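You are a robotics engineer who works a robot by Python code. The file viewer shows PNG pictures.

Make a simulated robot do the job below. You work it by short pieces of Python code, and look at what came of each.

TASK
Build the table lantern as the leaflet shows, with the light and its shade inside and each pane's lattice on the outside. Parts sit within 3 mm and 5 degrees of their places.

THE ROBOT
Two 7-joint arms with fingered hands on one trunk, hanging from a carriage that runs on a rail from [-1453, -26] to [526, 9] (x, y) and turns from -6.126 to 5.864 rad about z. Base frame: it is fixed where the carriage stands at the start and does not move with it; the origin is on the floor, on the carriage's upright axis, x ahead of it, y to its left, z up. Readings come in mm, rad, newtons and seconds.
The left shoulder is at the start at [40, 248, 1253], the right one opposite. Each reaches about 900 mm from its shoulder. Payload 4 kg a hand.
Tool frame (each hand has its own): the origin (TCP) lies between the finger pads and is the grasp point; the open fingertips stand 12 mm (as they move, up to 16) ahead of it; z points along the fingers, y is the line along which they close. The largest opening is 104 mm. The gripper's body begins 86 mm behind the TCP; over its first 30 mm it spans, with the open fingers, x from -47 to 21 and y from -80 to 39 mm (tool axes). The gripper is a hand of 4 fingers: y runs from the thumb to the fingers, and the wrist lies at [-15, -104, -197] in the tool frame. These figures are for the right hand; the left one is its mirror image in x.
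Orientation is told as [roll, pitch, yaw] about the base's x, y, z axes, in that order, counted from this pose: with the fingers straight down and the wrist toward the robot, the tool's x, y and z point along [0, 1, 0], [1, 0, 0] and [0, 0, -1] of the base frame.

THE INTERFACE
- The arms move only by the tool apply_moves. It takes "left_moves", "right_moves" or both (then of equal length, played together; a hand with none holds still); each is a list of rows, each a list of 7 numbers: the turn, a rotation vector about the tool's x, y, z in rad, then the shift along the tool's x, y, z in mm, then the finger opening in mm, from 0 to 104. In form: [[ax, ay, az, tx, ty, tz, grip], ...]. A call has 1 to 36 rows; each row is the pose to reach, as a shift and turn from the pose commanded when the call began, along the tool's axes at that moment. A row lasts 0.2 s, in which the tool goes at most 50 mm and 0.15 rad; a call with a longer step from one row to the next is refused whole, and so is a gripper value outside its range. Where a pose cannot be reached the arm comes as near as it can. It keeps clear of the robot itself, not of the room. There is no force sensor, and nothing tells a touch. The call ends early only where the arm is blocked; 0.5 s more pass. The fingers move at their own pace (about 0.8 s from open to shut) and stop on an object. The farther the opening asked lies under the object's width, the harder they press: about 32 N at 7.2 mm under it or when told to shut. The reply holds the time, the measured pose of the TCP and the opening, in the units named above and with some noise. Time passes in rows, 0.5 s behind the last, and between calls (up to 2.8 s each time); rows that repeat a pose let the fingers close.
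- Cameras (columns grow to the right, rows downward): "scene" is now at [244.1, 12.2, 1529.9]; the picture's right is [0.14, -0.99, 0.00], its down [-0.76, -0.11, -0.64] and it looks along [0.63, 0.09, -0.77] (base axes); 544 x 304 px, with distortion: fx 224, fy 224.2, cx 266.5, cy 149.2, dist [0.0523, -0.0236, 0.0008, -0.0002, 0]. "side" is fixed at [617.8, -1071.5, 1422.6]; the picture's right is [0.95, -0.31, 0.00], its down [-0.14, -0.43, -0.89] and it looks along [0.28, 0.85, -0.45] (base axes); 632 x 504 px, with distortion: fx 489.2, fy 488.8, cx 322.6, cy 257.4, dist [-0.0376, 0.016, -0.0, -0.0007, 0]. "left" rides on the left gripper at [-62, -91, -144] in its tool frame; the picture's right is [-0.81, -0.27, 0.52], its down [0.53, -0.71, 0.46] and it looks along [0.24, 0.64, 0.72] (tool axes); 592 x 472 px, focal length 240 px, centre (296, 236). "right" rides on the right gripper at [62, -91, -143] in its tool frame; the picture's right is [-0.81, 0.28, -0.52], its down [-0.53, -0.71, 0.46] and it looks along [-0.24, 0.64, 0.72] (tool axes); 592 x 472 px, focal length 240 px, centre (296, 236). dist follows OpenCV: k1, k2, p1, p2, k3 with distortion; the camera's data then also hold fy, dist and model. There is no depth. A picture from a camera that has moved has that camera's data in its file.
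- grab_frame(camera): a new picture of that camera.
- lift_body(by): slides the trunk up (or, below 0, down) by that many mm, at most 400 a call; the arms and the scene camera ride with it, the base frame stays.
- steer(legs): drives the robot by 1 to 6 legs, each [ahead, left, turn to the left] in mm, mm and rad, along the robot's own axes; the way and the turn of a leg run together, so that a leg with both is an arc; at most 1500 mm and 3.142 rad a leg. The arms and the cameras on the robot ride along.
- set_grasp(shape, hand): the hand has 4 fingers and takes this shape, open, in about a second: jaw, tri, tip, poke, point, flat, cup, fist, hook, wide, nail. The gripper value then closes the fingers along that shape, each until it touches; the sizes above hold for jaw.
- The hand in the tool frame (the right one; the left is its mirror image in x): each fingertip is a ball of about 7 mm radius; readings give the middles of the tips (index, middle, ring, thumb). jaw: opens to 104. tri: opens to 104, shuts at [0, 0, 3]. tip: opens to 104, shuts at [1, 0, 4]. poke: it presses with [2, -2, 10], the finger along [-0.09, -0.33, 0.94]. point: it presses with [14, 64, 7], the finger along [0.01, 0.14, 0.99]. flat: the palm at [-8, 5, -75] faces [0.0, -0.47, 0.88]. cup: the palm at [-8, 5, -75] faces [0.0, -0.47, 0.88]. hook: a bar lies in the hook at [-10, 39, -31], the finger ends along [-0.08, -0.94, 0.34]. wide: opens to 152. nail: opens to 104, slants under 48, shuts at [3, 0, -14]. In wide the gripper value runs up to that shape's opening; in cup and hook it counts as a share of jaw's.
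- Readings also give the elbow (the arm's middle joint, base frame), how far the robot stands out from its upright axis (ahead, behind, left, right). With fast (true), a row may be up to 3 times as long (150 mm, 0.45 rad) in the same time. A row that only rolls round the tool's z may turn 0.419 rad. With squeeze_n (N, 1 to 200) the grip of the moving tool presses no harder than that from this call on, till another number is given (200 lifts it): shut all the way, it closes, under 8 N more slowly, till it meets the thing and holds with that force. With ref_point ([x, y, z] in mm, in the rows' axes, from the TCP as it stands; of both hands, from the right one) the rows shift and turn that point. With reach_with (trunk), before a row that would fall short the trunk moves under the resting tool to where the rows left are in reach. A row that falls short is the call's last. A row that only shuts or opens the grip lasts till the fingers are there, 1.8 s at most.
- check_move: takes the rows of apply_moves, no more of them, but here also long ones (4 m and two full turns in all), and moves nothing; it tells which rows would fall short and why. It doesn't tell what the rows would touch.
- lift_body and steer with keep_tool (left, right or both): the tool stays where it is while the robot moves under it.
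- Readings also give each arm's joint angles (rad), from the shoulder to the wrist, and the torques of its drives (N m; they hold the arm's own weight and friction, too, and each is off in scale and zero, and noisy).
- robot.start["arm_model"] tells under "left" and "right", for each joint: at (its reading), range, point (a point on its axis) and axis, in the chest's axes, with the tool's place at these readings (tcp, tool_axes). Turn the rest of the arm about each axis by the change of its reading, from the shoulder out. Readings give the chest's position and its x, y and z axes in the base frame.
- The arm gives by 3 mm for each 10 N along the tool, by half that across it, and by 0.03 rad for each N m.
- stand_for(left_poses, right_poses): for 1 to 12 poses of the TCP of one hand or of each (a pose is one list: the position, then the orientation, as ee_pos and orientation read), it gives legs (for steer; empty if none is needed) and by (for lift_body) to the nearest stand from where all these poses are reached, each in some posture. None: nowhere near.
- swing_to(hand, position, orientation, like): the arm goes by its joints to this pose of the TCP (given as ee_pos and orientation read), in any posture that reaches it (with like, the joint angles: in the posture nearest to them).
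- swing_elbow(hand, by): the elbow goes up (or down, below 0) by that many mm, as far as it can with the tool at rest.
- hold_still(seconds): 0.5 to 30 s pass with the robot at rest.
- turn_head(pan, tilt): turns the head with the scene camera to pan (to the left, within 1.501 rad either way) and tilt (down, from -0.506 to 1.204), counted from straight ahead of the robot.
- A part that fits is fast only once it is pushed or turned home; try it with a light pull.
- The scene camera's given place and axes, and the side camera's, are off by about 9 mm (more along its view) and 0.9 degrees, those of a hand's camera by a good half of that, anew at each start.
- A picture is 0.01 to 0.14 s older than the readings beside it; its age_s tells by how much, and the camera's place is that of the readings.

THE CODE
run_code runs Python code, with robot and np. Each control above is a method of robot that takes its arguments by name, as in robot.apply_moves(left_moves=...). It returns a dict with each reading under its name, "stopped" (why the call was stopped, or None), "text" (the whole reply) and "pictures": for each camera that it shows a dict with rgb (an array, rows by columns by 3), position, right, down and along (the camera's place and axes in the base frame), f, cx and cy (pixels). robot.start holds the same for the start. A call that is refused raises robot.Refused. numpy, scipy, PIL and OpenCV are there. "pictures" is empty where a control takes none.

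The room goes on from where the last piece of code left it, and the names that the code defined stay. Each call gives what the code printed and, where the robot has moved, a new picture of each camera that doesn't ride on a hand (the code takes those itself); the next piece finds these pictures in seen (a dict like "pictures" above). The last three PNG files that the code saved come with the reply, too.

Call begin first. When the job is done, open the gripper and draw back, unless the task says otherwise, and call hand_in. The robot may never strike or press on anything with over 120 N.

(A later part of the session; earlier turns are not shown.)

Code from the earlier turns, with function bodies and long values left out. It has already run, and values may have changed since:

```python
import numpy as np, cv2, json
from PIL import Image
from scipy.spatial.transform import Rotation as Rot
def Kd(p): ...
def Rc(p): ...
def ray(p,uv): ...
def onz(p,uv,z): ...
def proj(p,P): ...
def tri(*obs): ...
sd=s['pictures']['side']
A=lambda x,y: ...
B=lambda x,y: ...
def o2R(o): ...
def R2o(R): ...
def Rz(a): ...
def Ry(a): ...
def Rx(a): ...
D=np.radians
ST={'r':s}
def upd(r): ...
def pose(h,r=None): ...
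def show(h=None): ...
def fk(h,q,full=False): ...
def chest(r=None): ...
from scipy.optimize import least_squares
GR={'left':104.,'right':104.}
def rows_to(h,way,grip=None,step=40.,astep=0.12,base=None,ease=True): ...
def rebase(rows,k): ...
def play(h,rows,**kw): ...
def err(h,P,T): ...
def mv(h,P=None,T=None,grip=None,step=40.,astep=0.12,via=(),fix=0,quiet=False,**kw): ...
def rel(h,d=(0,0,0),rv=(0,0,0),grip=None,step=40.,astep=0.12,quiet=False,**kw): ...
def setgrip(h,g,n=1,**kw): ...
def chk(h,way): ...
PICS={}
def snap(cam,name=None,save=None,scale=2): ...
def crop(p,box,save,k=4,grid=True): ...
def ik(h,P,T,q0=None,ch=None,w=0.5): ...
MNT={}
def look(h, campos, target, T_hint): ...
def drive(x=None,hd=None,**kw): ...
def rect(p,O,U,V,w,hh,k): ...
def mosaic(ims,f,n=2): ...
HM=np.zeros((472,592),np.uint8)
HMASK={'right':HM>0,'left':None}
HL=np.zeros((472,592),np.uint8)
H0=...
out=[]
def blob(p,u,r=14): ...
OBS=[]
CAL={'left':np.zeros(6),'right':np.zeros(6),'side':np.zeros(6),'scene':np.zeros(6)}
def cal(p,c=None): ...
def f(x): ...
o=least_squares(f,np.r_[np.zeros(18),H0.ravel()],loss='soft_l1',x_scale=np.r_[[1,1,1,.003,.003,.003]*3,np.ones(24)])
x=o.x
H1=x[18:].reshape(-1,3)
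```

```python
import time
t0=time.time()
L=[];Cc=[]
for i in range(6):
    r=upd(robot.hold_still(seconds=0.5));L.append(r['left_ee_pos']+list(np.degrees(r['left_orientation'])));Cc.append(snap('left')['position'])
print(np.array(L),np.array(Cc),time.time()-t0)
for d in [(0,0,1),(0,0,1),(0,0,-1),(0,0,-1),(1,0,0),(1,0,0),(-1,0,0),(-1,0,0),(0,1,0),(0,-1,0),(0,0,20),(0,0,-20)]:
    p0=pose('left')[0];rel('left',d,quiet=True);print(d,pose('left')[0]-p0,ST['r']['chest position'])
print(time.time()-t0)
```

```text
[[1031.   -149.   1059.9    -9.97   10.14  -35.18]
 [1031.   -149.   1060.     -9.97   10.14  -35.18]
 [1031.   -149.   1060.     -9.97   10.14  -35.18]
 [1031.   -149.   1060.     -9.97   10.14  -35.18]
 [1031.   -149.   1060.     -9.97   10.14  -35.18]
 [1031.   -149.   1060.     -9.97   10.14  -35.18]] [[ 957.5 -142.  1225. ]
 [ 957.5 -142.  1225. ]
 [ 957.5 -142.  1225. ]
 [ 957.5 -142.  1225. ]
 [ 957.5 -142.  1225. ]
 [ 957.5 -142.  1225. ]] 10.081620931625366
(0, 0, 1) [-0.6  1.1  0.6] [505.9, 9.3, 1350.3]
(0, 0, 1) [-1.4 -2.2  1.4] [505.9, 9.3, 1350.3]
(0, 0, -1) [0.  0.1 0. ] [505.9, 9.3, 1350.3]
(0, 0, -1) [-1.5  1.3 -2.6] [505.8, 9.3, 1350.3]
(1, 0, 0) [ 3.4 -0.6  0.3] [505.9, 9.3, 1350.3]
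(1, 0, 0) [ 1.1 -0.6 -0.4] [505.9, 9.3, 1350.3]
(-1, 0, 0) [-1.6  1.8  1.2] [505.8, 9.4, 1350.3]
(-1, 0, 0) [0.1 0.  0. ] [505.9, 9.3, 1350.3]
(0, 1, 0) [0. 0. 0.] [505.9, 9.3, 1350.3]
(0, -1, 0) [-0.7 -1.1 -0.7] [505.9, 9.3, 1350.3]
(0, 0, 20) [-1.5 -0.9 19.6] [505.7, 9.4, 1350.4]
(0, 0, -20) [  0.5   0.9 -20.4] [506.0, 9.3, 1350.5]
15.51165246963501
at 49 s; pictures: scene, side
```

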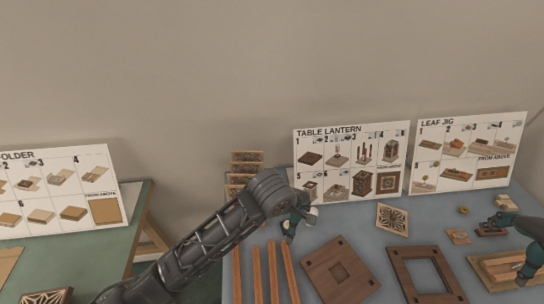

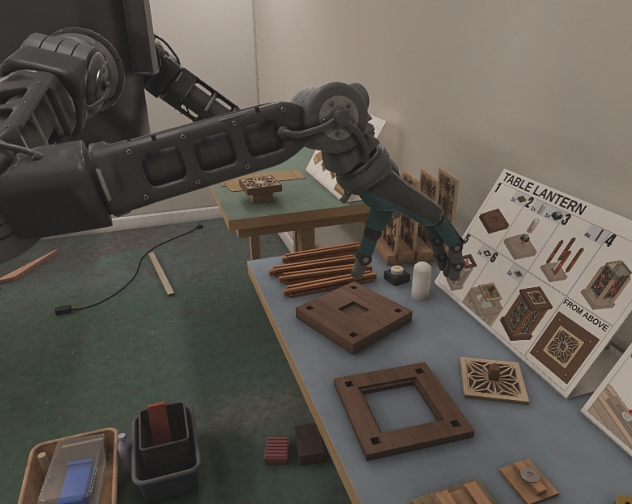

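```python
from scipy.ndimage import map_coordinates
def fproj(pos,R,p,P):
    Q=(P-pos)@R;z=np.maximum(Q[...,2],1e-3);x=Q[...,0]/z;y=Q[...,1]/z
    if 'dist' in p:
        d=p['dist'];r2=x*x+y*y;f=1+d[0]*r2+d[1]*r2*r2
        x,y=x*f+2*d[2]*x*y+d[3]*(r2+2*x*x),y*f+d[2]*(r2+2*y*y)+2*d[3]*x*y
    return np.stack([p['f']*x+p['cx'],p.get('fy',p['f'])*y+p['cy']],-1)
def rv(v): return cv2.Rodrigues(np.array(v,float))[0]
def campose(p,c=None,d=None):
    # reported place (mean of camera and tool readings), mount correction c, per-view correction d (base axes)
    if '_R' not in p:
        R=Rc(p);pos=np.array(p['position'],float)
        if 'tool' in p:
            P,T=p['tool'];t,M=MNT[p['cam']];pos=(pos+P+T@t)/2;R=Rot.from_matrix([R,T@M]).mean().as_matrix()
        p['_R'],p['_p']=R,pos
    c=CAL[p['cam']] if c is None else c
    pos=p['_p']+p['_R']@c[:3];R=p['_R']@rv(c[3:])
    d=p.get('d') if d is None else d
    if d is not None: pos=pos+d[:3];R=rv(d[3:])@R
    return pos,R
def cal(p):
    pos,R=campose(p);return dict(p,position=pos,right=R[:,0],down=R[:,1],along=R[:,2])
def rectE(w,l,z,cx=0,cy=0):
    c=np.array([[w/2,l/2],[-w/2,l/2],[-w/2,-l/2],[w/2,-l/2]])+[cx,cy]
    return [[[*c[i],z],[*c[(i+1)%4],z]] for i in range(4)]
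def boxE(w,l,z0,z1,cx=0,cy=0):
    a=rectE(w,l,z0,cx,cy);b=rectE(w,l,z1,cx,cy);return a+b+[[a[i][0],b[i][0]] for i in range(4)]
def place(E,Bx,P,R):
    P=np.array(P,float)
    return np.array(E,float)@R.T+P,[(P+R@np.array(c,float),R,np.array(hs,float)) for c,hs in Bx]
def occl(pos,X,boxes,eps=0.25):
    o=np.zeros(len(X),bool)
    for c,R,hs in boxes:
        a=(pos-c)@R;d=(X-pos)@R;d[np.abs(d)<1e-9]=1e-9;hh=hs-eps
        t1=(-hh-a)/d;t2=(hh-a)/d;tn=np.minimum(t1,t2).max(1);tf=np.maximum(t1,t2).min(1)
        o|=(tn<tf)&(tn<1)&(tf>0)
    return o
def samples(p,pos,R,E,boxes,sp=4,mask=True):
    U=fproj(pos,R,p,E);L=np.linalg.norm(U[:,0]-U[:,1],axis=1);I=[];Tt=[]
    Z=((E-pos)@R)[...,2]
    for i,l in enumerate(L):
        if l<4 or Z[i].max()<20: continue
        n=int(np.clip(l/sp,1,60));m=min(2.5/l,.45)
        t=np.linspace(m,1-m,n) if n>1 else np.array([.5]);I+=[i]*n;Tt+=list(t)
    I=np.array(I,int);Tt=np.array(Tt);X=E[I,0]+(E[I,1]-E[I,0])*Tt[:,None]
    u=fproj(pos,R,p,X);u2=fproj(pos,R,p,X+(E[I,1]-E[I,0])*1e-3);tg=u2-u;tg/=np.linalg.norm(tg,axis=1)[:,None]+1e-12
    H,W=p['rgb'].shape[:2];Q=(X-pos)@R
    ok=(u[:,0]>4)&(u[:,0]<W-5)&(u[:,1]>4)&(u[:,1]<H-5)&(Q[:,2]>20)&(np.hypot(Q[:,0],Q[:,1])<1.7*Q[:,2])&~occl(pos,X,boxes)
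    M=p.get('mask',HMASK.get(p['cam']) if mask else None)
    if M is not None:
        ui=np.clip(u,0,[W-1,H-1]).astype(int);ok&=~M[ui[:,1],ui[:,0]]
    return I[ok],Tt[ok],u[ok],tg[ok]
def measure(p,pos,R,E,boxes,rng,sp=4,thr=5,use=None):
    I,Tt,u,tg=samples(p,pos,R,E,boxes,sp)
    if use is not None: k=np.isin(I,use);I,Tt,u,tg=I[k],Tt[k],u[k],tg[k]
    if len(I)==0: return I,Tt,u,tg
    n=np.stack([-tg[:,1],tg[:,0]],1);ss=np.arange(-rng-1,rng+1.01,0.25)
    if '_g' not in p: p['_g']=cv2.GaussianBlur(p['rgb'].astype('f4'),(0,0),0.5)
    prof=0
    for a in(-1.5,-.5,.5,1.5):
        g=(u[:,None]+n[:,None]*ss[None,:,None]+tg[:,None]*a).astype('f4')
        prof=prof+cv2.remap(p['_g'],g[...,0],g[...,1],cv2.INTER_CUBIC)/4
    G=np.linalg.norm(prof[:,4:]-prof[:,:-4],axis=2);s2=ss[2:-2]
    pk=np.zeros_like(G,bool);pk[:,1:-1]=(G[:,1:-1]>=G[:,:-2])&(G[:,1:-1]>=G[:,2:])
    j=np.argmax(G*pk*np.exp(-.5*(s2/(rng*.7))**2),1);j=np.clip(j,1,len(s2)-2);ar=np.arange(len(j))
    a,b,c=G[ar,j-1],G[ar,j],G[ar,j+1];off=s2[j]+0.25*np.clip(.5*(a-c)/np.minimum(a-2*b+c,-1e-6),-1,1)
    ok=(b>thr)&pk[ar,j]
    return I[ok],Tt[ok],(u+n*off[:,None])[ok],n[ok]
def draw(p,E,boxes,box=None,k=3,save=None,pose_=None,col=(0,255,0)):
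    pos,R=pose_ or campose(p);I,Tt,u,tg=samples(p,pos,R,E,boxes,2,mask=False);H,W=p['rgb'].shape[:2]
    if box is None:
        box=(max(0,u[:,0].min()-20),max(0,u[:,1].min()-20),min(W,u[:,0].max()+20),min(H,u[:,1].max()+20)) if len(u) else (0,0,W,H)
    box=[int(round(b)) for b in box]
    if k is None: k=int(np.clip(900/max(box[2]-box[0],box[3]-box[1]),1,8))
    im=crop(p,box,None,k)
    for a in u:
        x,y=int((a[0]-box[0]+.5)*k),int((a[1]-box[1]+.5)*k)
        if 0<=x<im.shape[1] and 0<=y<im.shape[0]: im[y:y+2,x:x+2]=col
    if save: Image.fromarray(im).save(save)
    return im
def tile(ims,f,n=2):
    H=max(i.shape[0] for i in ims);W=max(i.shape[1] for i in ims)
    mosaic([np.pad(i,((0,H-i.shape[0]),(0,W-i.shape[1]),(0,0))) for i in ims],f,n)
def efit(model,par,free,views,rngs=(4,2.5,1.5,1.2),calcams=(),vsig=(0.5,0.0008),extra=[],sig=0.5,sp=4,thr=5,setd=False,verbose=True,fs=1.):
    # par: dict; free: dict name->prior sigma; views: pictures; vsig: per-view pose prior or None
    par=dict(par);names=list(free);sg=np.array([free[n] for n in names]);x0=np.array([par[n] for n in names],float)
    cs=np.concatenate([[4,4,4,.007,.007,.007] if c in('left','right') else [7,7,7,.012,.012,.012] for c in calcams]) if calcams else np.zeros(0)
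    vs=np.concatenate([np.repeat(v.get('vsig',vsig),3) for v in views]) if vsig else np.zeros(0)
    S=np.r_[sg,cs,vs];X0=np.r_[x0,np.zeros(len(cs)+len(vs))]
    x=np.r_[x0,np.concatenate([CAL[c] for c in calcams]) if calcams else [],np.zeros(len(vs))];n1=len(sg);n2=n1+len(cs)
    def cams(x,ks):
        C={c:x[n1+6*i:n1+6*i+6] for i,c in enumerate(calcams)}
        return [campose(views[k],C.get(views[k]['cam']),x[n2+6*k:n2+6*k+6] if vsig else None) for k in ks]
    def mod(x): return model(dict(par,**dict(zip(names,x[:n1]))))
    allk=range(len(views))
    def geo(m,k): return m[k] if isinstance(m,list) else m
    def res(m,cp,M,k):
        I,Tt,mm,n=M[k];E=geo(m,k)[0];X=E[I,0]+(E[I,1]-E[I,0])*Tt[:,None]
        return ((fproj(*cp,views[k],X)-mm)*n).sum(1)/sig
    for rng in rngs:
        m=mod(x);cp=cams(x,allk);M=[measure(views[k],*cp[k],geo(m,k)[0],geo(m,k)[1]+extra,rng,sp,thr) for k in allk]
        off=np.cumsum([0]+[len(a[0]) for a in M])
        for it in range(4):
            m=mod(x);cp=cams(x,allk);r=np.concatenate([res(m,cp[k],M,k) for k in allk]);J=np.zeros((len(r),len(x)))
            for j in range(len(x)):
                x2=x.copy();hh=min(S[j],1)*1e-3;x2[j]+=hh
                m2=mod(x2) if j<n1 else m;ks=allk if j<n2 else [(j-n2)//6]
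                for k,c2 in zip(ks,cams(x2,ks) if j>=n1 else cp): J[off[k]:off[k+1],j]=(res(m2,c2,M,k)-r[off[k]:off[k+1]])/hh
            w=0.25/(1+(r/(fs*max(1,rng/1.5)))**2)
            Js=J*S;Hh=Js.T@(Js*w[:,None])+np.eye(len(x));x=x-S*np.linalg.solve(Hh,Js.T@(w*r)+(x-X0)/S)
    sd_=S*np.sqrt(np.diag(np.linalg.inv(Hh)));par.update(zip(names,x[:n1]))
    info=dict(sd=dict(zip(names,sd_)),cal={c:x[n1+6*i:n1+6*i+6] for i,c in enumerate(calcams)},calsd=sd_[n1:n2],d=x[n2:].reshape(-1,6),cp=cams(x,allk),n=np.diff(off),med=[float(np.median(np.abs(r[off[k]:off[k+1]]))*sig) if off[k+1]>off[k] else 0 for k in allk])
    if setd and vsig:
        for k in allk: views[k]['d']=info['d'][k]
    if verbose:
        print(' '.join('%s=%.2f(%.2f)'%(n,par[n],info['sd'][n]) for n in names));print('n',info['n'],'med',np.array(info['med']))
    return par,info
G=dict(zt=863.,bx=945.8,by=-273.,ba=23.3,bw=166.,bh=25.,pitch=128.,hole=13.,pk=40.,fx=921.5,fy=-536.1,fa=-3.3,fw=170.,fh=12.,fhole=13.,reb=102.)
def baseM(g,P=None,R=None):
    E=boxE(g['bw'],g['bw'],-g['bh'],0)+rectE(g['pk'],g['pk'],0)
    for a in(-1,1):
        for b in(-1,1): E+=rectE(g['hole'],g['hole'],0,a*g['pitch']/2,b*g['pitch']/2)
    E=E[4:]
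    return place(E,[((0,0,-g['bh']/2),(g['bw']/2,g['bw']/2,g['bh']/2))],[g['bx'],g['by'],g['zt']+g['bh']],Rz(D(g['ba'])))
def frameM(g,P=None,R=None,low=False):
    E=boxE(g['fw'],g['fw'],-g['fh'],0)[(0 if low else 4):]+rectE(g['reb'],g['reb'],0)
    for a in(-1,1):
        for b in(-1,1): E+=rectE(g['fhole'],g['fhole'],0,a*g['pitch']/2,b*g['pitch']/2)
    w=(g['fw']-g['reb'])/4;c=g['fw']/2-w;hh=g['fh']/2
    Bx=[((a*c,0,-hh),(w,g['fw']/2,hh)) for a in(-1,1)]+[((0,a*c,-hh),(g['fw']/2,w,hh)) for a in(-1,1)]
    return place(E,Bx,[g['fx'],g['fy'],g['zt']+g['fh']] if P is None else P,Rz(D(g['fa'])) if R is None else R)
def join(*ms): return np.concatenate([m[0] for m in ms]),sum([m[1] for m in ms],[])
m=join(baseM(G),frameM(G))
tile([draw(PICS[k],*m,k=2,box=(0,0,592,472)) for k in['rc1','lc5']],'a.png',1)
```

```text
at 49 s; pictures: a.png
```

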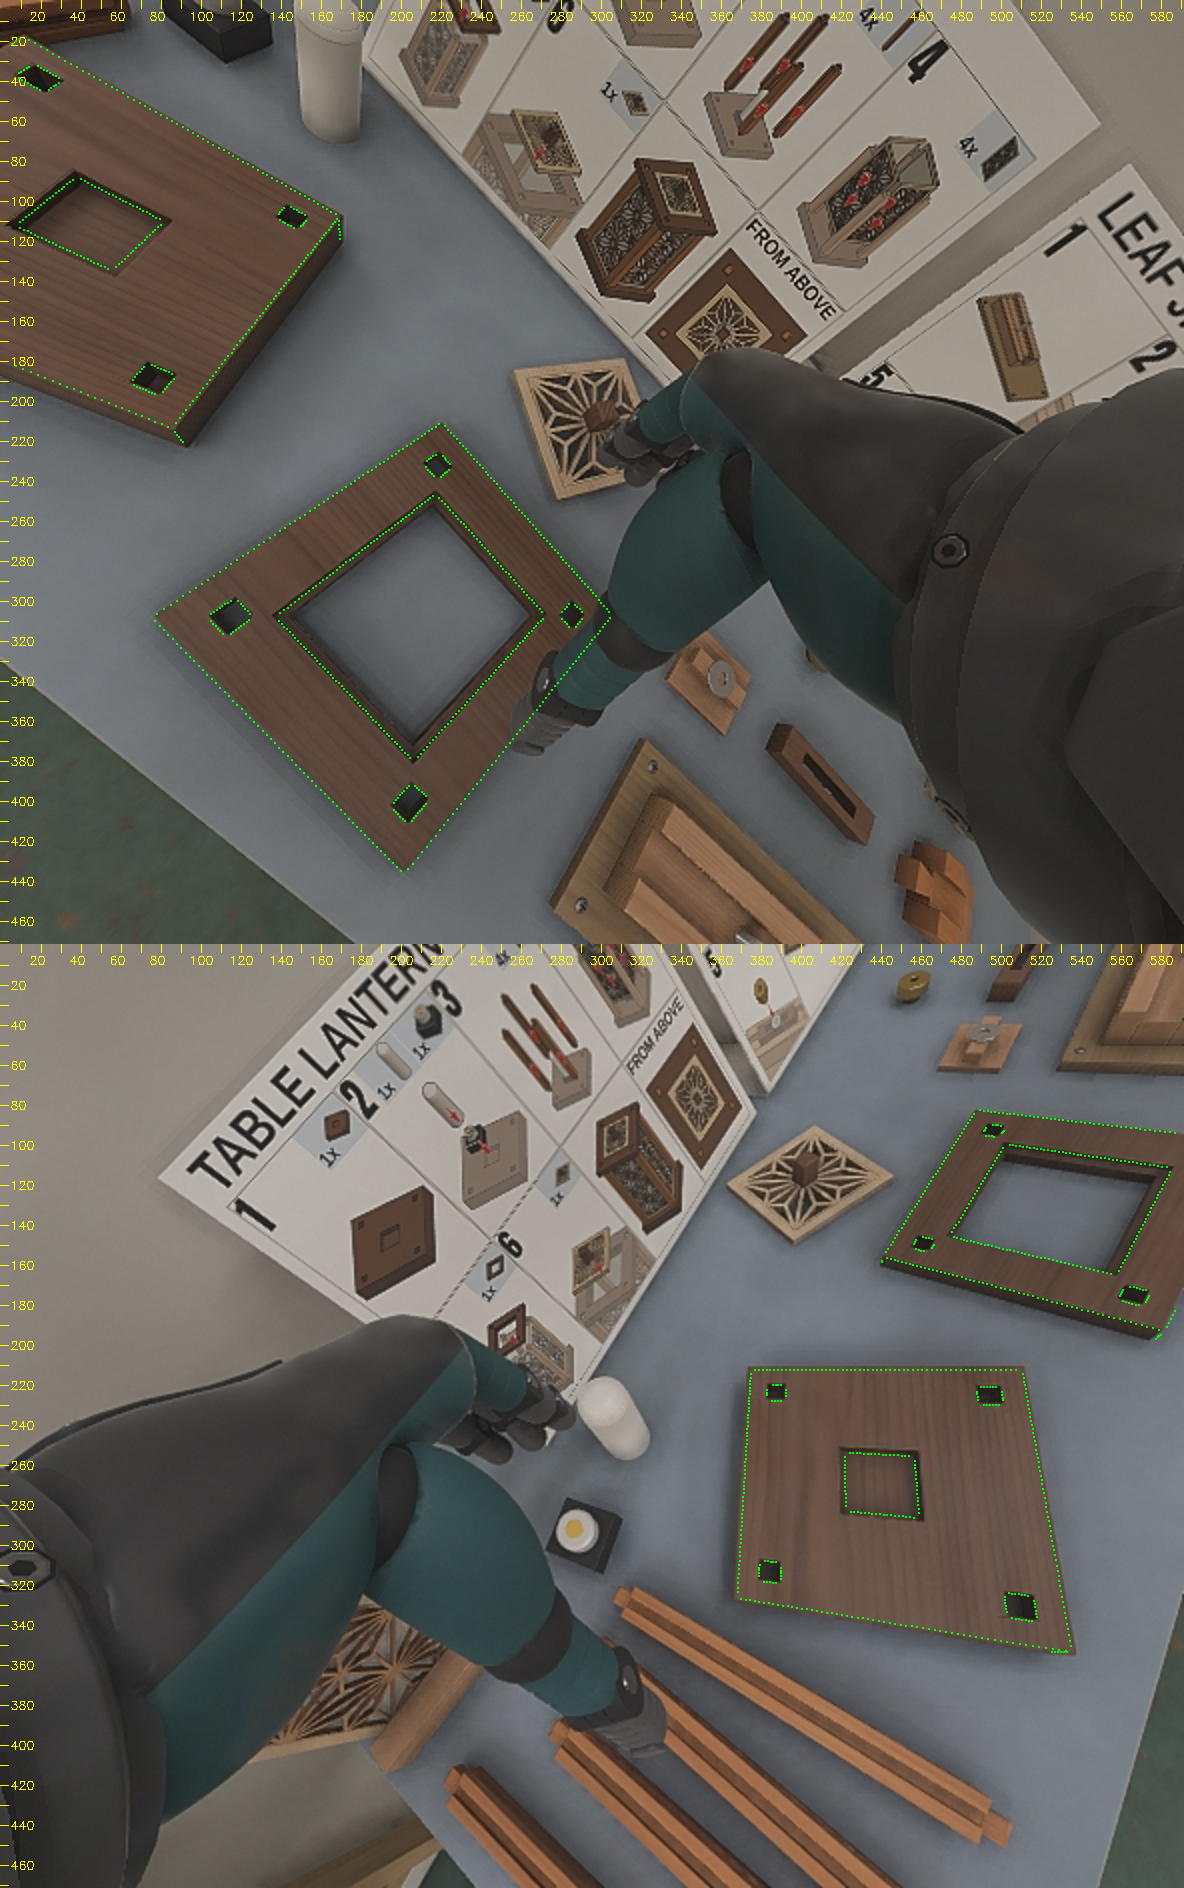

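```python
def aim(h,T,target,px,dist):
    t,M=MNT[h];v=np.array([(px[0]-296)/239.7,(px[1]-236)/239.7,1]);v/=np.linalg.norm(v)
    return np.array(target)-T@(M@v*dist+t)
def boxd(X,c,R,hs): 
    q=np.abs((X-c)@R)-hs;return np.linalg.norm(np.maximum(q,0),axis=1)+np.minimum(q.max(1),0)
I3=np.eye(3)
ENV={'table':(np.array([1100,-500,835.]),I3,np.array([320,585,28.])),
 'rack':(np.array([1215,0,965.]),Rz(D(-4)),np.array([85,65,108.])),
 'leaf':(np.array([1275,-610,990.]),Ry(D(29)),np.array([8,440,158.])),
 'wall':(np.array([1500,0,1000.]),I3,np.array([100,2000,1000.])),
 'shade':(np.array([1125,-222,903.]),I3,np.array([18,18,40.])),
 'table2':(np.array([1000,900,835.]),I3,np.array([350,570,28.]))}
def handpts(h,g=104):
    sx=1 if h=='right' else -1;a=g/2+7
    L=[(6,a,3,9),(-11,a,4,9),(-28,a,0,9),(0,-a,2,9),(-11,a+5,-35,24),(0,-a,-35,14),(-11,35,-80,32),(-5,-45,-80,25),(-13,-25,-110,42),(-14,-65,-150,42),(62,-91,-143,28),(-15,-104,-197,52)]
    L=np.array(L,float);L[:,0]*=sx;return L
def clear(h,P,T,q=None,ch=None,g=104,skip=(),tips=True):
    L=handpts(h,g)[(0 if tips else 4):];X=L[:,:3]@T.T+P;rad=list(L[:,3]);X=list(X);nm=['hand%d'%i for i in range(len(X))]
    if q is not None:
        c,C=ch or chest();pts=fk(h,q,True)[2]@C.T+c
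        for f_ in np.linspace(0,1,6): X+=[pts[1]+(pts[3]-pts[1])*f_,pts[3]+(pts[5]-pts[3])*f_];rad+=[65,65-20*f_];nm+=['upper','fore%.1f'%f_]
    X=np.array(X);best=(1e9,)
    for k,b in ENV.items():
        if k in skip: continue
        d=boxd(X,*b)-rad;i=int(np.argmin(d))
        if d[i]<best[0]: best=(round(float(d[i]),1),k,nm[i])
    return best
def sim(h,way,q0=None,start=None,ch=None,g=104,skip=(),verbose=True):
    Pa,Ta=start or pose(h);q=np.array(q0 if q0 is not None else ST['r'][h+'_joint angles']);worst=(1e9,);emax=0
    for w in way:
        Pb=np.array(w[0],float) if w[0] is not None else Pa;Tb=w[1] if w[1] is not None else Ta
        r_=Rot.from_matrix(Ta.T@Tb).as_rotvec();n=max(1,int(max(np.linalg.norm(Pb-Pa)/60,np.linalg.norm(r_)/.25)+1))
        for i in range(1,n+1):
            P=Pa+(Pb-Pa)*i/n;T=Ta@rv(r_*i/n);q,e=ik(h,P,T,q,ch);emax=max(emax,e);worst=min(worst,clear(h,P,T,q,ch,g,skip))
        Pa,Ta=Pb,Tb
    if verbose: print('sim',h,'ikerr %.1f'%emax,worst,'q',q)
    return emax,worst,q
Bc=np.array([945,-273,888.])
VL=[]
for o,px,d in [([-30,10,-40],(420,230),350),([30,10,-30],(420,230),350),([0,40,-40],(420,230),340),([0,-25,-40],(450,300),340),([0,15,-95],(420,220),340),([-20,20,5],(420,220),340),([0,20,-50],(330,90),380)]:
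    T=o2R(D(o));P=aim('left',T,Bc,px,d);q,e=ik('left',P,T);print(o,P,round(e,1),clear('left',P,T,q));VL.append((P,T))
VR=[]
for o,px,d in [([30,10,10],(170,230),350),([-30,10,10],(170,230),350),([0,40,20],(170,230),340),([0,-25,10],(140,300),340),([0,15,75],(170,220),340),([10,20,-35],(170,220),340),([0,20,40],(260,90),380)]:
    T=o2R(D(o));P=aim('right',T,Bc,px,d);q,e=ik('right',P,T);print(o,P,round(e,1),clear('right',P,T,q));VR.append((P,T))
```

```text
[-30, 10, -40] [1021.61  -94.86  979.  ] 0.0 (14.2, 'rack', 'hand6')
[30, 10, -30] [ 926.65 -235.12 1098.03] 0.0 (183.7, 'shade', 'hand1')
[0, 40, -40] [1058.32 -212.49 1048.  ] 20.8 (55.6, 'shade', 'hand1')
[0, -25, -40] [ 958.27 -153.75 1062.47] 0.0 (144.6, 'rack', 'hand2')
[0, 15, -95] [1073.3  -249.86 1049.55] 0.0 (104.3, 'shade', 'hand1')
[-20, 20, 5] [ 892.68 -108.38 1003.15] 0.0 (102.0, 'table', 'hand2')
[0, 20, -50] [898.79 -23.44 994.85] 0.0 (98.9, 'table', 'hand1')
[30, 10, 10] [ 924.62 -466.75  977.33] 0.0 (81.3, 'table', 'hand2')
[-30, 10, 10] [ 917.54 -303.77 1098.32] 0.0 (190.8, 'shade', 'hand0')
[0, 40, 20] [1032.91 -369.91 1046.25] 44.8 (122.0, 'shade', 'hand4')
[0, -25, 10] [ 899.25 -384.27 1062.69] 0.0 (163.9, 'table', 'hand3')
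[0, 15, 75] [1060.07 -337.02 1048.64] 27.4 (91.3, 'shade', 'hand1')
[10, 20, -35] [ 836.7  -381.85 1027.89] 0.0 (130.2, 'table', 'hand1')
[0, 20, 40] [ 859.34 -511.21  994.89] 0.0 (99.0, 'table', 'hand1')
at 49 s; pictures: none, as the robot has not moved
```

```python
upd(robot.lift_body(by=100));show()
def safe(h,P,T,via=(),mind=40,g=104,skip=(),**kw):
    e,w,q=sim(h,list(via)+[(P,T)],g=g,skip=skip,verbose=False)
    if e>3 or w[0]<mind: print('NOT moved',round(e,1),w);return None
    return mv(h,P,T,via=via,**kw)
VL[0]=(aim('left',o2R(D([-30,5,-55])),Bc,(420,230),380),o2R(D([-30,5,-55])))
ims=[]
for i in [1,3,4,2,6,5,0]:
    P,T=VL[i]
    if safe('left',P,T): ims.append(snap('left','ld%d'%i)['rgb']);print(ST['r']['left_elbow'],ST['r']['left_joint angles'])
mosaic(ims,'a.png',3)
```

```text
left [1029.1, -150.5, 1159.3] [ -9.97  10.03 -35.29] open 104.0 q [0.812, 0.143, -0.84, 1.564, 0.62, -1.503, 0.567] elb [840.0, 220.0, 1244.3]
right [896.7, -560.0, 1227.5] [  0.     0.4  -10.03] open 103.8 q [-0.248, 1.297, 0.349, 1.943, 1.187, -1.131, 0.274] elb [443.1, -555.4, 1369.9]
t 50.3 robot [504.2, 10.9, -0.195] chest [504.7, 8.7, 1452.1]
left at [ 929.3 -236.3 1096.8] err [-2.65  1.18  1.23] [ 0.04 -0.12 -0.57] open 104.0 t 52.1
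[827.1, 77.4, 1301.0] [1.045, -0.281, -1.496, 1.201, 0.372, -1.747, 0.852]
left at [ 956.5 -152.3 1064.3] err [ 1.77 -1.45 -1.83] [0.02 0.03 0.34] open 104.0 t 54.0
[832.8, 322.7, 1249.1] [0.826, 0.483, -1.552, 1.913, -0.197, -0.981, 1.325]
NOT moved 14.7 (104.3, 'shade', 'hand1')
NOT moved 36.7 (55.6, 'shade', 'hand1')
left at [898.5 -23.8 993.3] err [0.29 0.36 1.55] [-0.23  0.02 -0.04] open 104.0 t 55.7
[864.7, 345.3, 1306.6] [1.051, 0.585, -1.672, 1.878, 0.817, -1.133, 0.768]
left at [ 893.7 -109.9 1003.9] err [-1.02  1.52 -0.75] [ 0.4  -0.25 -0.29] open 104.0 t 58.2
[824.0, 322.2, 1234.6] [0.773, 0.469, -1.438, 1.878, 0.478, -1.293, 1.88]
NOT moved 0.0 (-22.9, 'rack', 'hand8')
at 58 s; pictures: scene, side, a.png
```

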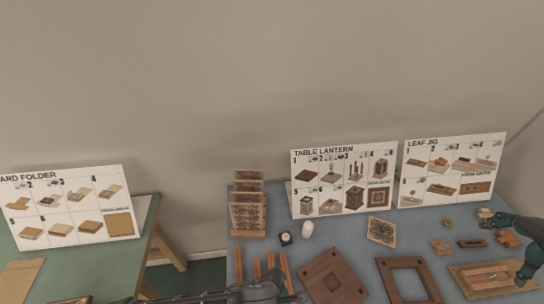

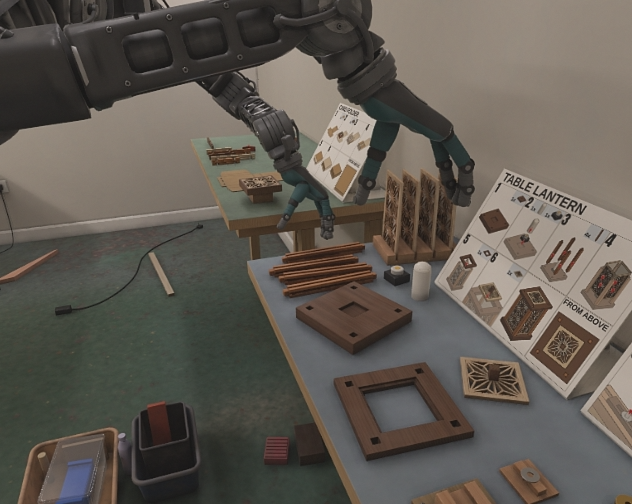

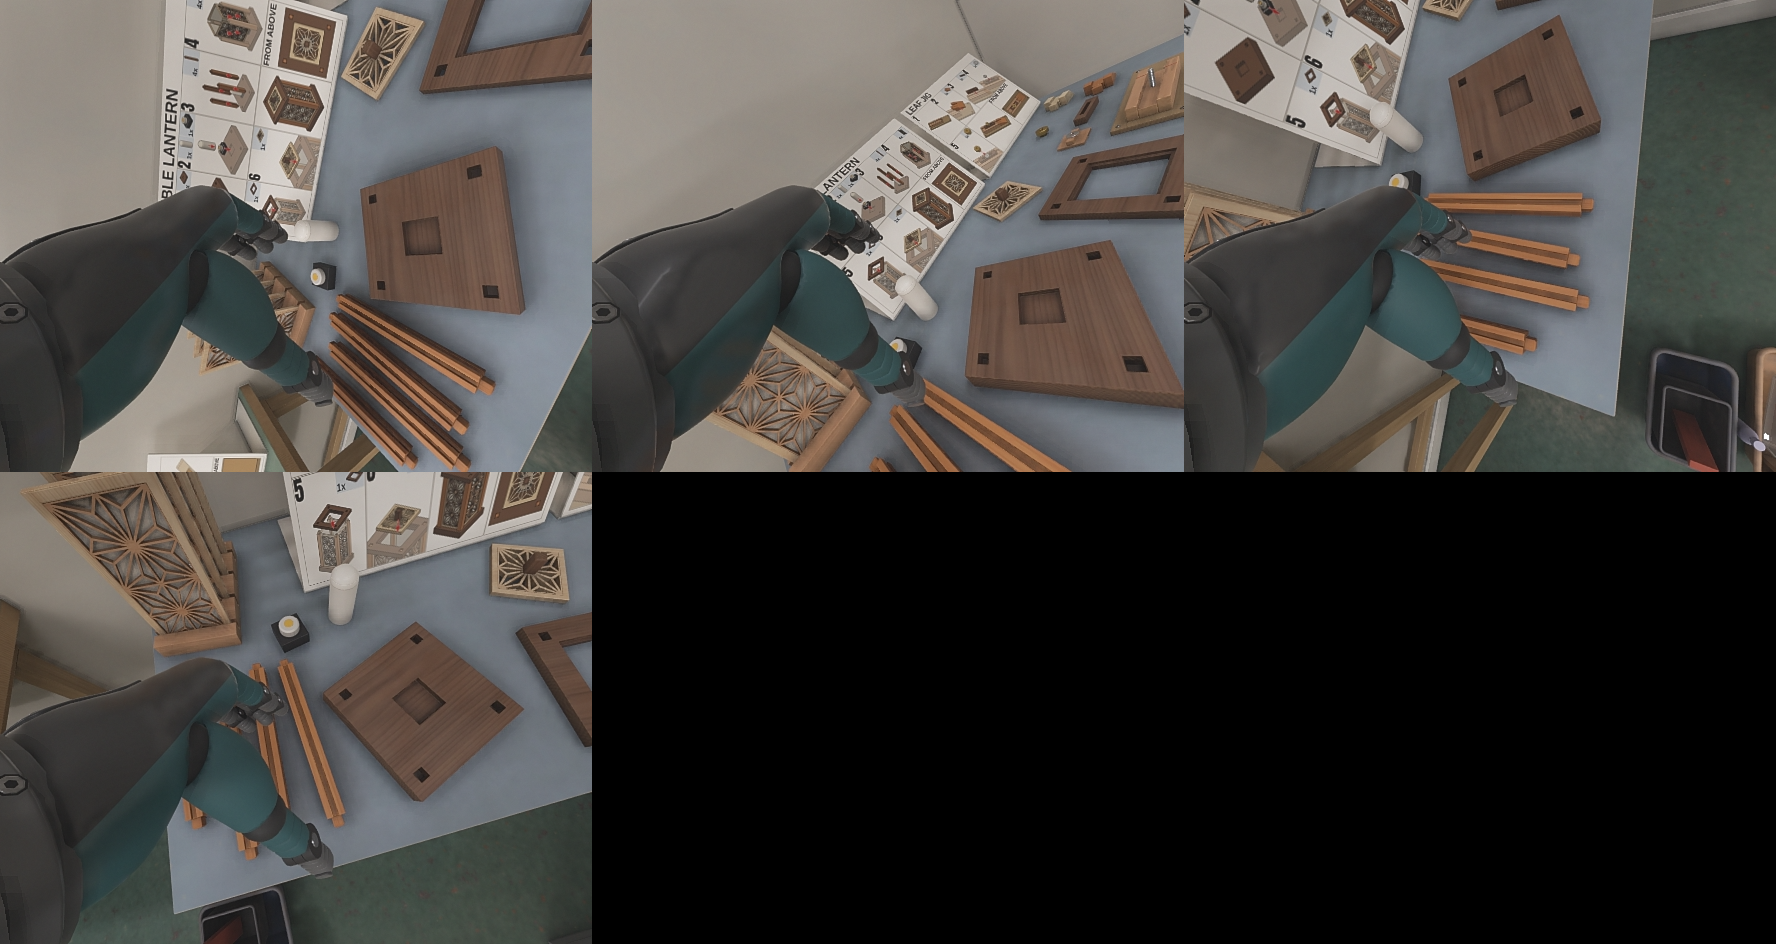

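```python
ims=[]
for i,(o,px,d) in enumerate([([-38,10,-10],(400,150),380),([0,35,-15],(400,200),350),([20,0,-80],(420,220),340)]):
    T=o2R(D(o));P=aim('left',T,Bc,px,d)
    if safe('left',P,T): ims.append(snap('left','le%d'%i)['rgb'])
LPARK=([900,200,1200],o2R(D([0,0,-15])))
safe('left',*LPARK)
for i in [5,1,3,0,6,2,4]:
    P,T=VR[i]
    if i==2: T=o2R(D([0,33,10]));P=aim('right',T,Bc,(170,200),340)
    if i==4: T=o2R(D([0,5,70]));P=aim('right',T,Bc,(170,200),340)
    if safe('right',P,T): ims.append(snap('right','rd%d'%i)['rgb']);print(ST['r']['right_elbow'],ST['r']['right_joint angles'])
mosaic(ims,'a.png',3)
```

```text
NOT moved 0.0 (11.3, 'table', 'hand2')
left at [ 963.4 -150.  1063.8] err [ 2.01 -2.28 -0.07] [-0.37  0.27  0.19] open 104.0 t 59.8
left at [1000.2 -189.8 1067.9] err [-1.36  2.33  1.44] [-0.27 -0.11  0.1 ] open 104.0 t 62.6
NOT moved 46.3 (112.2, 'rack', 'hand2')
right at [ 833.8 -385.8 1027.8] err [2.9  3.95 0.09] [ 0.26  0.04 -0.29] open 103.8 t 64.5
[441.2, -507.9, 1267.1] [-0.178, 1.007, -0.204, 2.114, 0.712, -1.264, 1.086]
right at [ 922.4 -300.3 1097.8] err [-4.86 -3.47  0.52] [ 0.16  0.18 -0.  ] open 103.8 t 67.0
[582.9, -469.9, 1236.5] [0.475, 0.763, -0.864, 2.15, 0.213, -1.613, 0.36]
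right at [ 896.8 -387.4 1060.8] err [2.45 3.13 1.89] [-0.23  0.11 -0.12] open 103.8 t 68.8
[422.3, -540.7, 1342.6] [-0.414, 1.258, -0.23, 2.091, -0.129, -0.241, 1.189]
right at [ 925.6 -463.1  977.9] err [-0.98 -3.65 -0.57] [-0.46 -0.11  0.11] open 103.8 t 71.0
[567.2, -536.5, 1327.7] [0.745, 1.089, -1.223, 1.223, 2.128, -0.81, -0.496]
right at [ 857.1 -512.5  996.6] err [ 2.24  1.29 -1.71] [ 0.23 -0.1  -0.03] open 103.8 t 73.0
[527.7, -557.8, 1382.4] [0.874, 1.292, -1.372, 1.597, 1.557, -0.864, -0.667]
right at [ 964.6 -412.8 1052.8] err [ 2.78  1.06 -4.27] [ 0.21 -0.08  0.36] open 103.8 t 74.4
[653.3, -508.4, 1356.2] [1.114, 0.885, -1.384, 1.421, 1.295, -1.293, 0.178]
right at [1055.9 -391.1 1024.1] err [-5.25 -2.49  4.68] [-0.28  0.28 -0.26] open 103.8 t 76.9
[695.1, -462.8, 1316.1] [1.019, 0.658, -1.175, 0.93, 1.77, -1.178, -1.37]
at 77 s; pictures: scene, side, a.png
```

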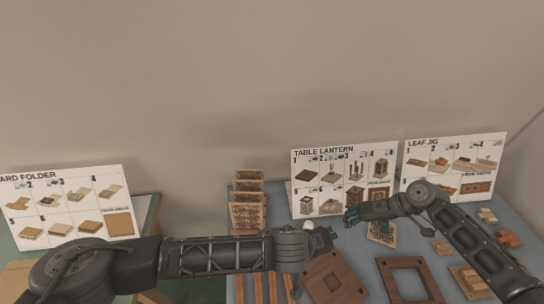

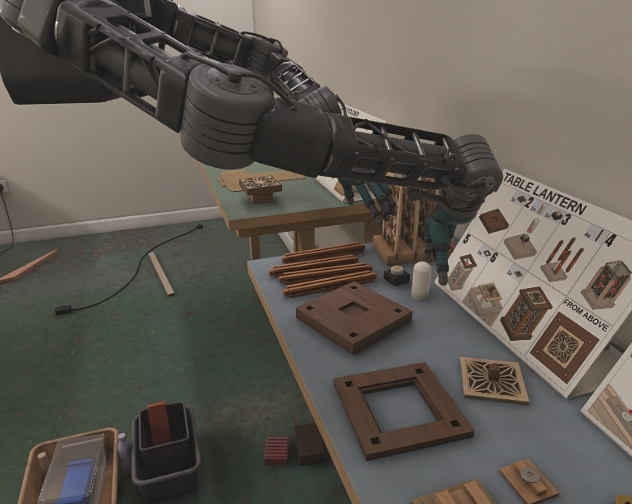

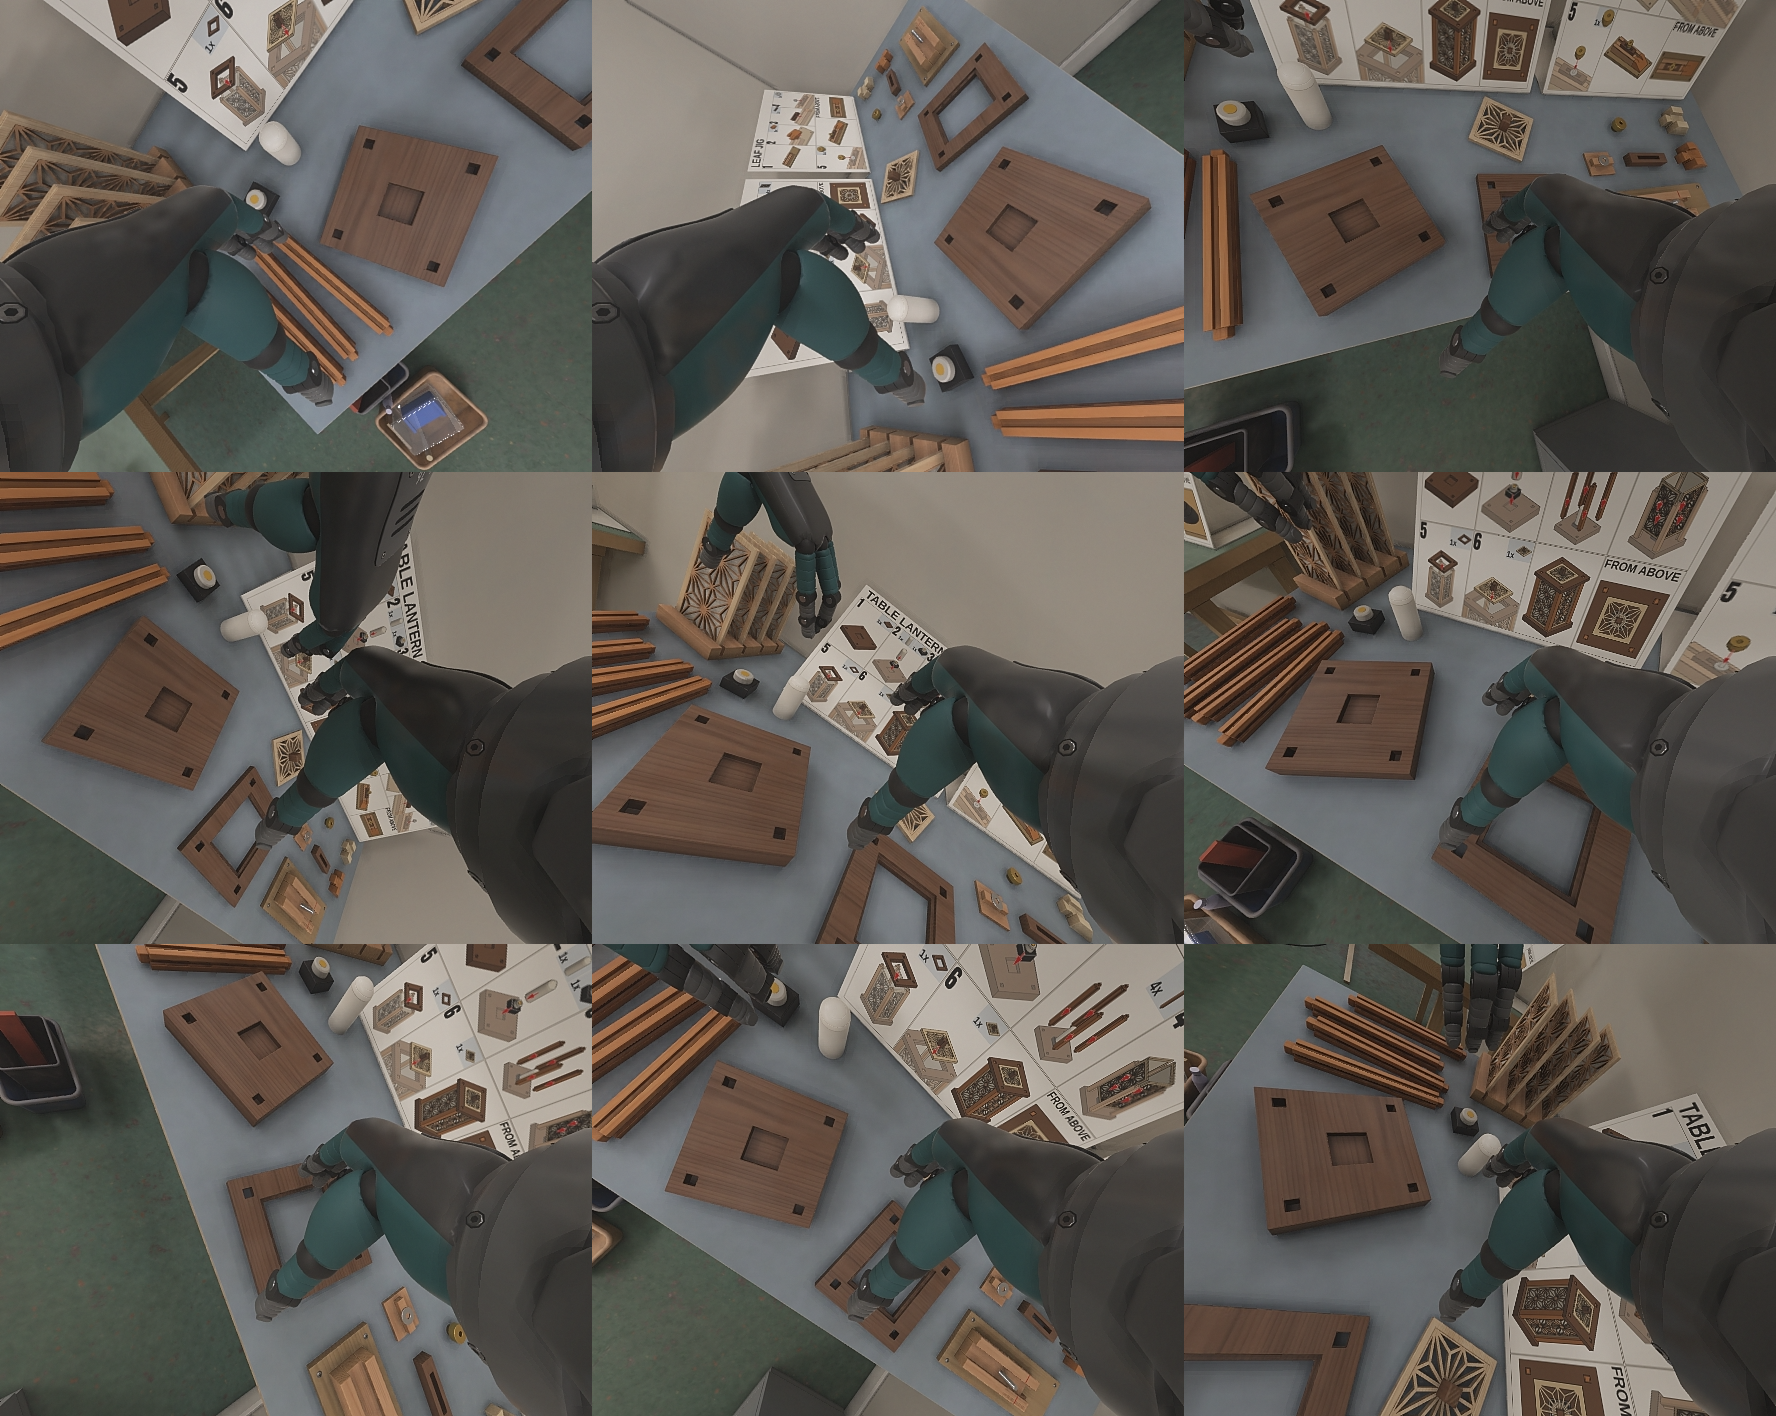

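```python
def armballs(h,P,T,q,ch=None,g=104):
    L=handpts(h,g);X=list(L[:,:3]@T.T+P);rad=list(L[:,3]);nm=['hand%d'%i for i in range(len(X))]
    if q is not None:
        c,C=ch or chest();pts=fk(h,q,True)[2]@C.T+c
        for f_ in np.linspace(0,1,6): X+=[pts[1]+(pts[3]-pts[1])*f_,pts[3]+(pts[5]-pts[3])*f_];rad+=[65,65-20*f_];nm+=['upper','fore%.1f'%f_]
    return np.array(X),np.array(rad),nm
OTHER={'left':'right','right':'left'}
def clear(h,P,T,q=None,ch=None,g=104,skip=(),tips=True):
    X,rad,nm=armballs(h,P,T,q,ch,g);best=(1e9,)
    if not tips: X,rad,nm=X[4:],rad[4:],nm[4:]
    for k,b in ENV.items():
        if k in skip: continue
        d=boxd(X,*b)-rad;i=int(np.argmin(d))
        if d[i]<best[0]: best=(round(float(d[i]),1),k,nm[i])
    if 'other' not in skip and ch is None:
        o=OTHER[h];X2,r2,n2=armballs(o,*pose(o),ST['r'][o+'_joint angles'],None,GR[o])
        d=np.linalg.norm(X[:,None]-X2[None],axis=2)-rad[:,None]-r2[None];i,j=np.unravel_index(np.argmin(d),d.shape)
        if d[i,j]<best[0]: best=(round(float(d[i,j]),1),'other '+n2[j],nm[i])
    return best
def safe(h,P,T,via=(),mind=25,g=None,skip=(),**kw):
    e,w,q=sim(h,list(via)+[(P,T)],g=GR[h] if g is None else g,skip=skip,verbose=False)
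    if e>3 or w[0]<mind: raise Exception('NOT moved %s %s'%(round(e,1),w))
    r=mv(h,P,T,via=via,**kw)
    if r.get('stopped'): raise Exception('stopped')
    return r
keys=[k for k in PICS if k[:2] in('rc','rd','lc','ld','le')]+['side0']
VW=[PICS[k] for k in keys]
G.update(bw=168,pk=44,reb=104)
BF=lambda g:join(baseM(g),frameM(g))
free={k:10. for k in['zt','bx','by','ba','bw','pitch','hole','pk','fx','fy','fa','fw','fh','fhole','reb']}
t0=time.time()
G,inf=efit(BF,G,free,VW,rngs=(7,5,3,2,1.5),calcams=('left','right','side'),vsig=(0.6,0.001))
print(time.time()-t0)
for c in inf['cal']: print(c,inf['cal'][c]*[1,1,1,57.3,57.3,57.3])
print(inf['calsd'].reshape(-1,6)*[1,1,1,57.3,57.3,57.3])
for k,d in zip(keys,inf['d']): print(k,d*[1,1,1,57.3,57.3,57.3])
```

```text
zt=863.23(0.46) bx=944.78(0.30) by=-274.85(0.31) ba=23.35(0.05) bw=169.47(0.18) pitch=128.02(0.15) hole=12.92(0.08) pk=45.68(0.10) fx=920.49(0.37) fy=-538.14(0.42) fa=-3.34(0.06) fw=169.71(0.21) fh=11.24(0.16) fhole=12.79(0.15) reb=104.54(0.15)
n [218 455 416 313 261 265 116  76  76 140 279 400 397 350 404 186 283 321 369 233 319 340 318 257 311 353 269] med [0.12 0.11 0.15 0.12 0.09 0.1  0.09 0.16 0.15 0.17 0.13 0.08 0.11 0.09 0.12 0.15 0.11 0.15 0.11 0.11 0.16 0.12 0.11 0.1  0.12 0.19 0.07]
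9.071053266525269
left [  1.53 -10.46   2.51  -0.17   0.4    0.18]
right [ 2.93 -0.71 -9.92  0.26  0.06  0.3 ]
side [ 1.1  -3.14  4.58  0.54 -0.01  0.16]
[[0.47 0.4  0.51 0.05 0.05 0.05]
 [0.41 0.41 0.49 0.05 0.05 0.05]
 [2.34 2.67 1.93 0.15 0.14 0.16]]
rc0 [ 0.43 -0.86 -0.22 -0.04 -0.02  0.01]
rc1 [-0.26 -0.54  0.02  0.02  0.01  0.01]
rc2 [ 0.75  0.09 -0.11 -0.04 -0.03 -0.01]
rc3 [-0.   -0.5  -0.21 -0.03  0.   -0.01]
rc4 [ 0.19  0.13 -0.28 -0.   -0.01  0.02]
rc5 [-0.11  0.2   0.37 -0.02 -0.   -0.01]
rc6 [ 0.26 -0.07 -0.05  0.   -0.    0.01]
lc0 [ 0.1  -0.13 -0.04 -0.   -0.   -0.  ]
lc1 [ 0.55  0.24 -0.05  0.01 -0.03  0.03]
lc2 [-0.02 -0.36  0.1  -0.01  0.   -0.02]
lc3 [-0.16 -0.21  0.19 -0.03  0.01 -0.02]
lc4 [ 0.03 -0.63 -0.18 -0.01  0.   -0.  ]
lc5 [-0.34  0.41 -0.13  0.01  0.03 -0.01]
ld1 [ 0.13  1.04 -0.62  0.05  0.01  0.04]
ld3 [ 0.22  0.28 -0.19  0.06 -0.   -0.02]
ld6 [ 0.48 -1.34  1.77 -0.15 -0.06  0.01]
ld5 [-0.81  0.   -0.75  0.03  0.04 -0.06]
le1 [-0.35 -0.23 -0.3  -0.01  0.02 -0.01]
le2 [-0.3  -0.08  0.29 -0.04  0.03  0.08]
rd5 [-0.72  0.92 -0.71  0.04  0.06  0.04]
rd1 [-0.38  0.18  0.43  0.01  0.   -0.03]
rd3 [-0.8   0.96 -0.23  0.03  0.06 -0.01]
rd0 [ 0.05  0.23  0.34  0.04  0.   -0.  ]
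rd6 [-0.32 -0.82  0.23 -0.01  0.01 -0.05]
rd2 [ 1.12  0.9   0.14  0.05 -0.06  0.02]
rd4 [ 0.25  0.14  0.16  0.03 -0.    0.  ]
side0 [ 0.02  0.04  0.01  0.   -0.   -0.  ]
at 77 s; pictures: none, as the robot has not moved
```

```python
for c in inf['cal']: CAL[c]=inf['cal'][c].copy()
for p,d in zip(VW,inf['d']): p['d']=d
C_=lambda k:cal(PICS[k])
a4=lambda x,y:(0+(x+.5)/4-.5,60+(y+.5)/4-.5)
a6=lambda x,y:(80+(x+.5)/4-.5,140+(y+.5)/4-.5)
l1=lambda x,y:(280+(x+.5)/4-.5,60+(y+.5)/4-.5)
for n,a,b in [('p0 near +y',(168,247),(695,790)),('p0 near -y',(208,304),(740,712)),('p0 far +y',(793,81),(80,512)),('p0 far -y',(824,124),(90,484)),
 ('p1 near +y',(63,458),(1058,632)),('p1 near -y',(107,514),(1092,580)),('p1 far +y',(775,240),(270,393)),('p1 far -y',(810,287),(297,353)),
 ('p2 near +y',(205,557),(1058,474)),('p2 near -y',(243,620),(1104,402)),('p2 far +y',(893,337),(312,249)),('p2 far -y',(922,380),(340,208)),
 ('p3 far +y',(938,432),(393,142)),('p3 far -y',(972,477),(413,104))]:
    print(n,*tri((C_('rc4'),a4(*a)),(C_('lc1'),l1(*b))))
print(onz(C_('rc4'),a4(287,757),884),onz(C_('rc4'),a4(328,820),884))
l0=lambda x,y:(230+(x+.5)/5-.5,40+(y+.5)/5-.5)
crop(PICS['le1'],(0,100,220,300),'a.png',5);crop(PICS['rc6'],(290,10,530,200),'b.png',5);crop(PICS['rd5'],(0,40,180,160),'c.png',6)
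```

```text
p0 near +y [880.33  39.63 881.73] [0.1, 0.1]
p0 near -y [880.66  16.83 881.38] [0.5, 0.5]
p0 far +y [1081.12   38.96  888.53] [1.5, 1.5]
p0 far -y [1087.34   26.36  879.92] [0.1, 0.1]
p1 near +y [835.37 -24.74 887.69] [0.2, 0.2]
p1 near -y [834.78 -40.81 882.77] [1.3, 1.3]
p1 far +y [1038.97  -22.89  886.1 ] [0.3, 0.3]
p1 far -y [1041.01  -41.33  880.62] [0.1, 0.1]
p2 near +y [848.91 -63.29 883.03] [0.5, 0.5]
p2 near -y [848.17 -84.05 881.59] [0.8, 0.8]
p2 far +y [1053.55  -75.31  885.25] [0.2, 0.2]
p2 far -y [1053.81  -93.63  882.46] [0.3, 0.3]
p3 far +y [1045.6  -116.99  886.74] [0.4, 0.4]
p3 far -y [1048.3  -135.27  882.2 ] [0.8, 0.8]
[ 842.44 -126.97  884.  ] [ 842.95 -147.57  884.  ]
at 77 s; pictures: a.png, b.png, c.png
```

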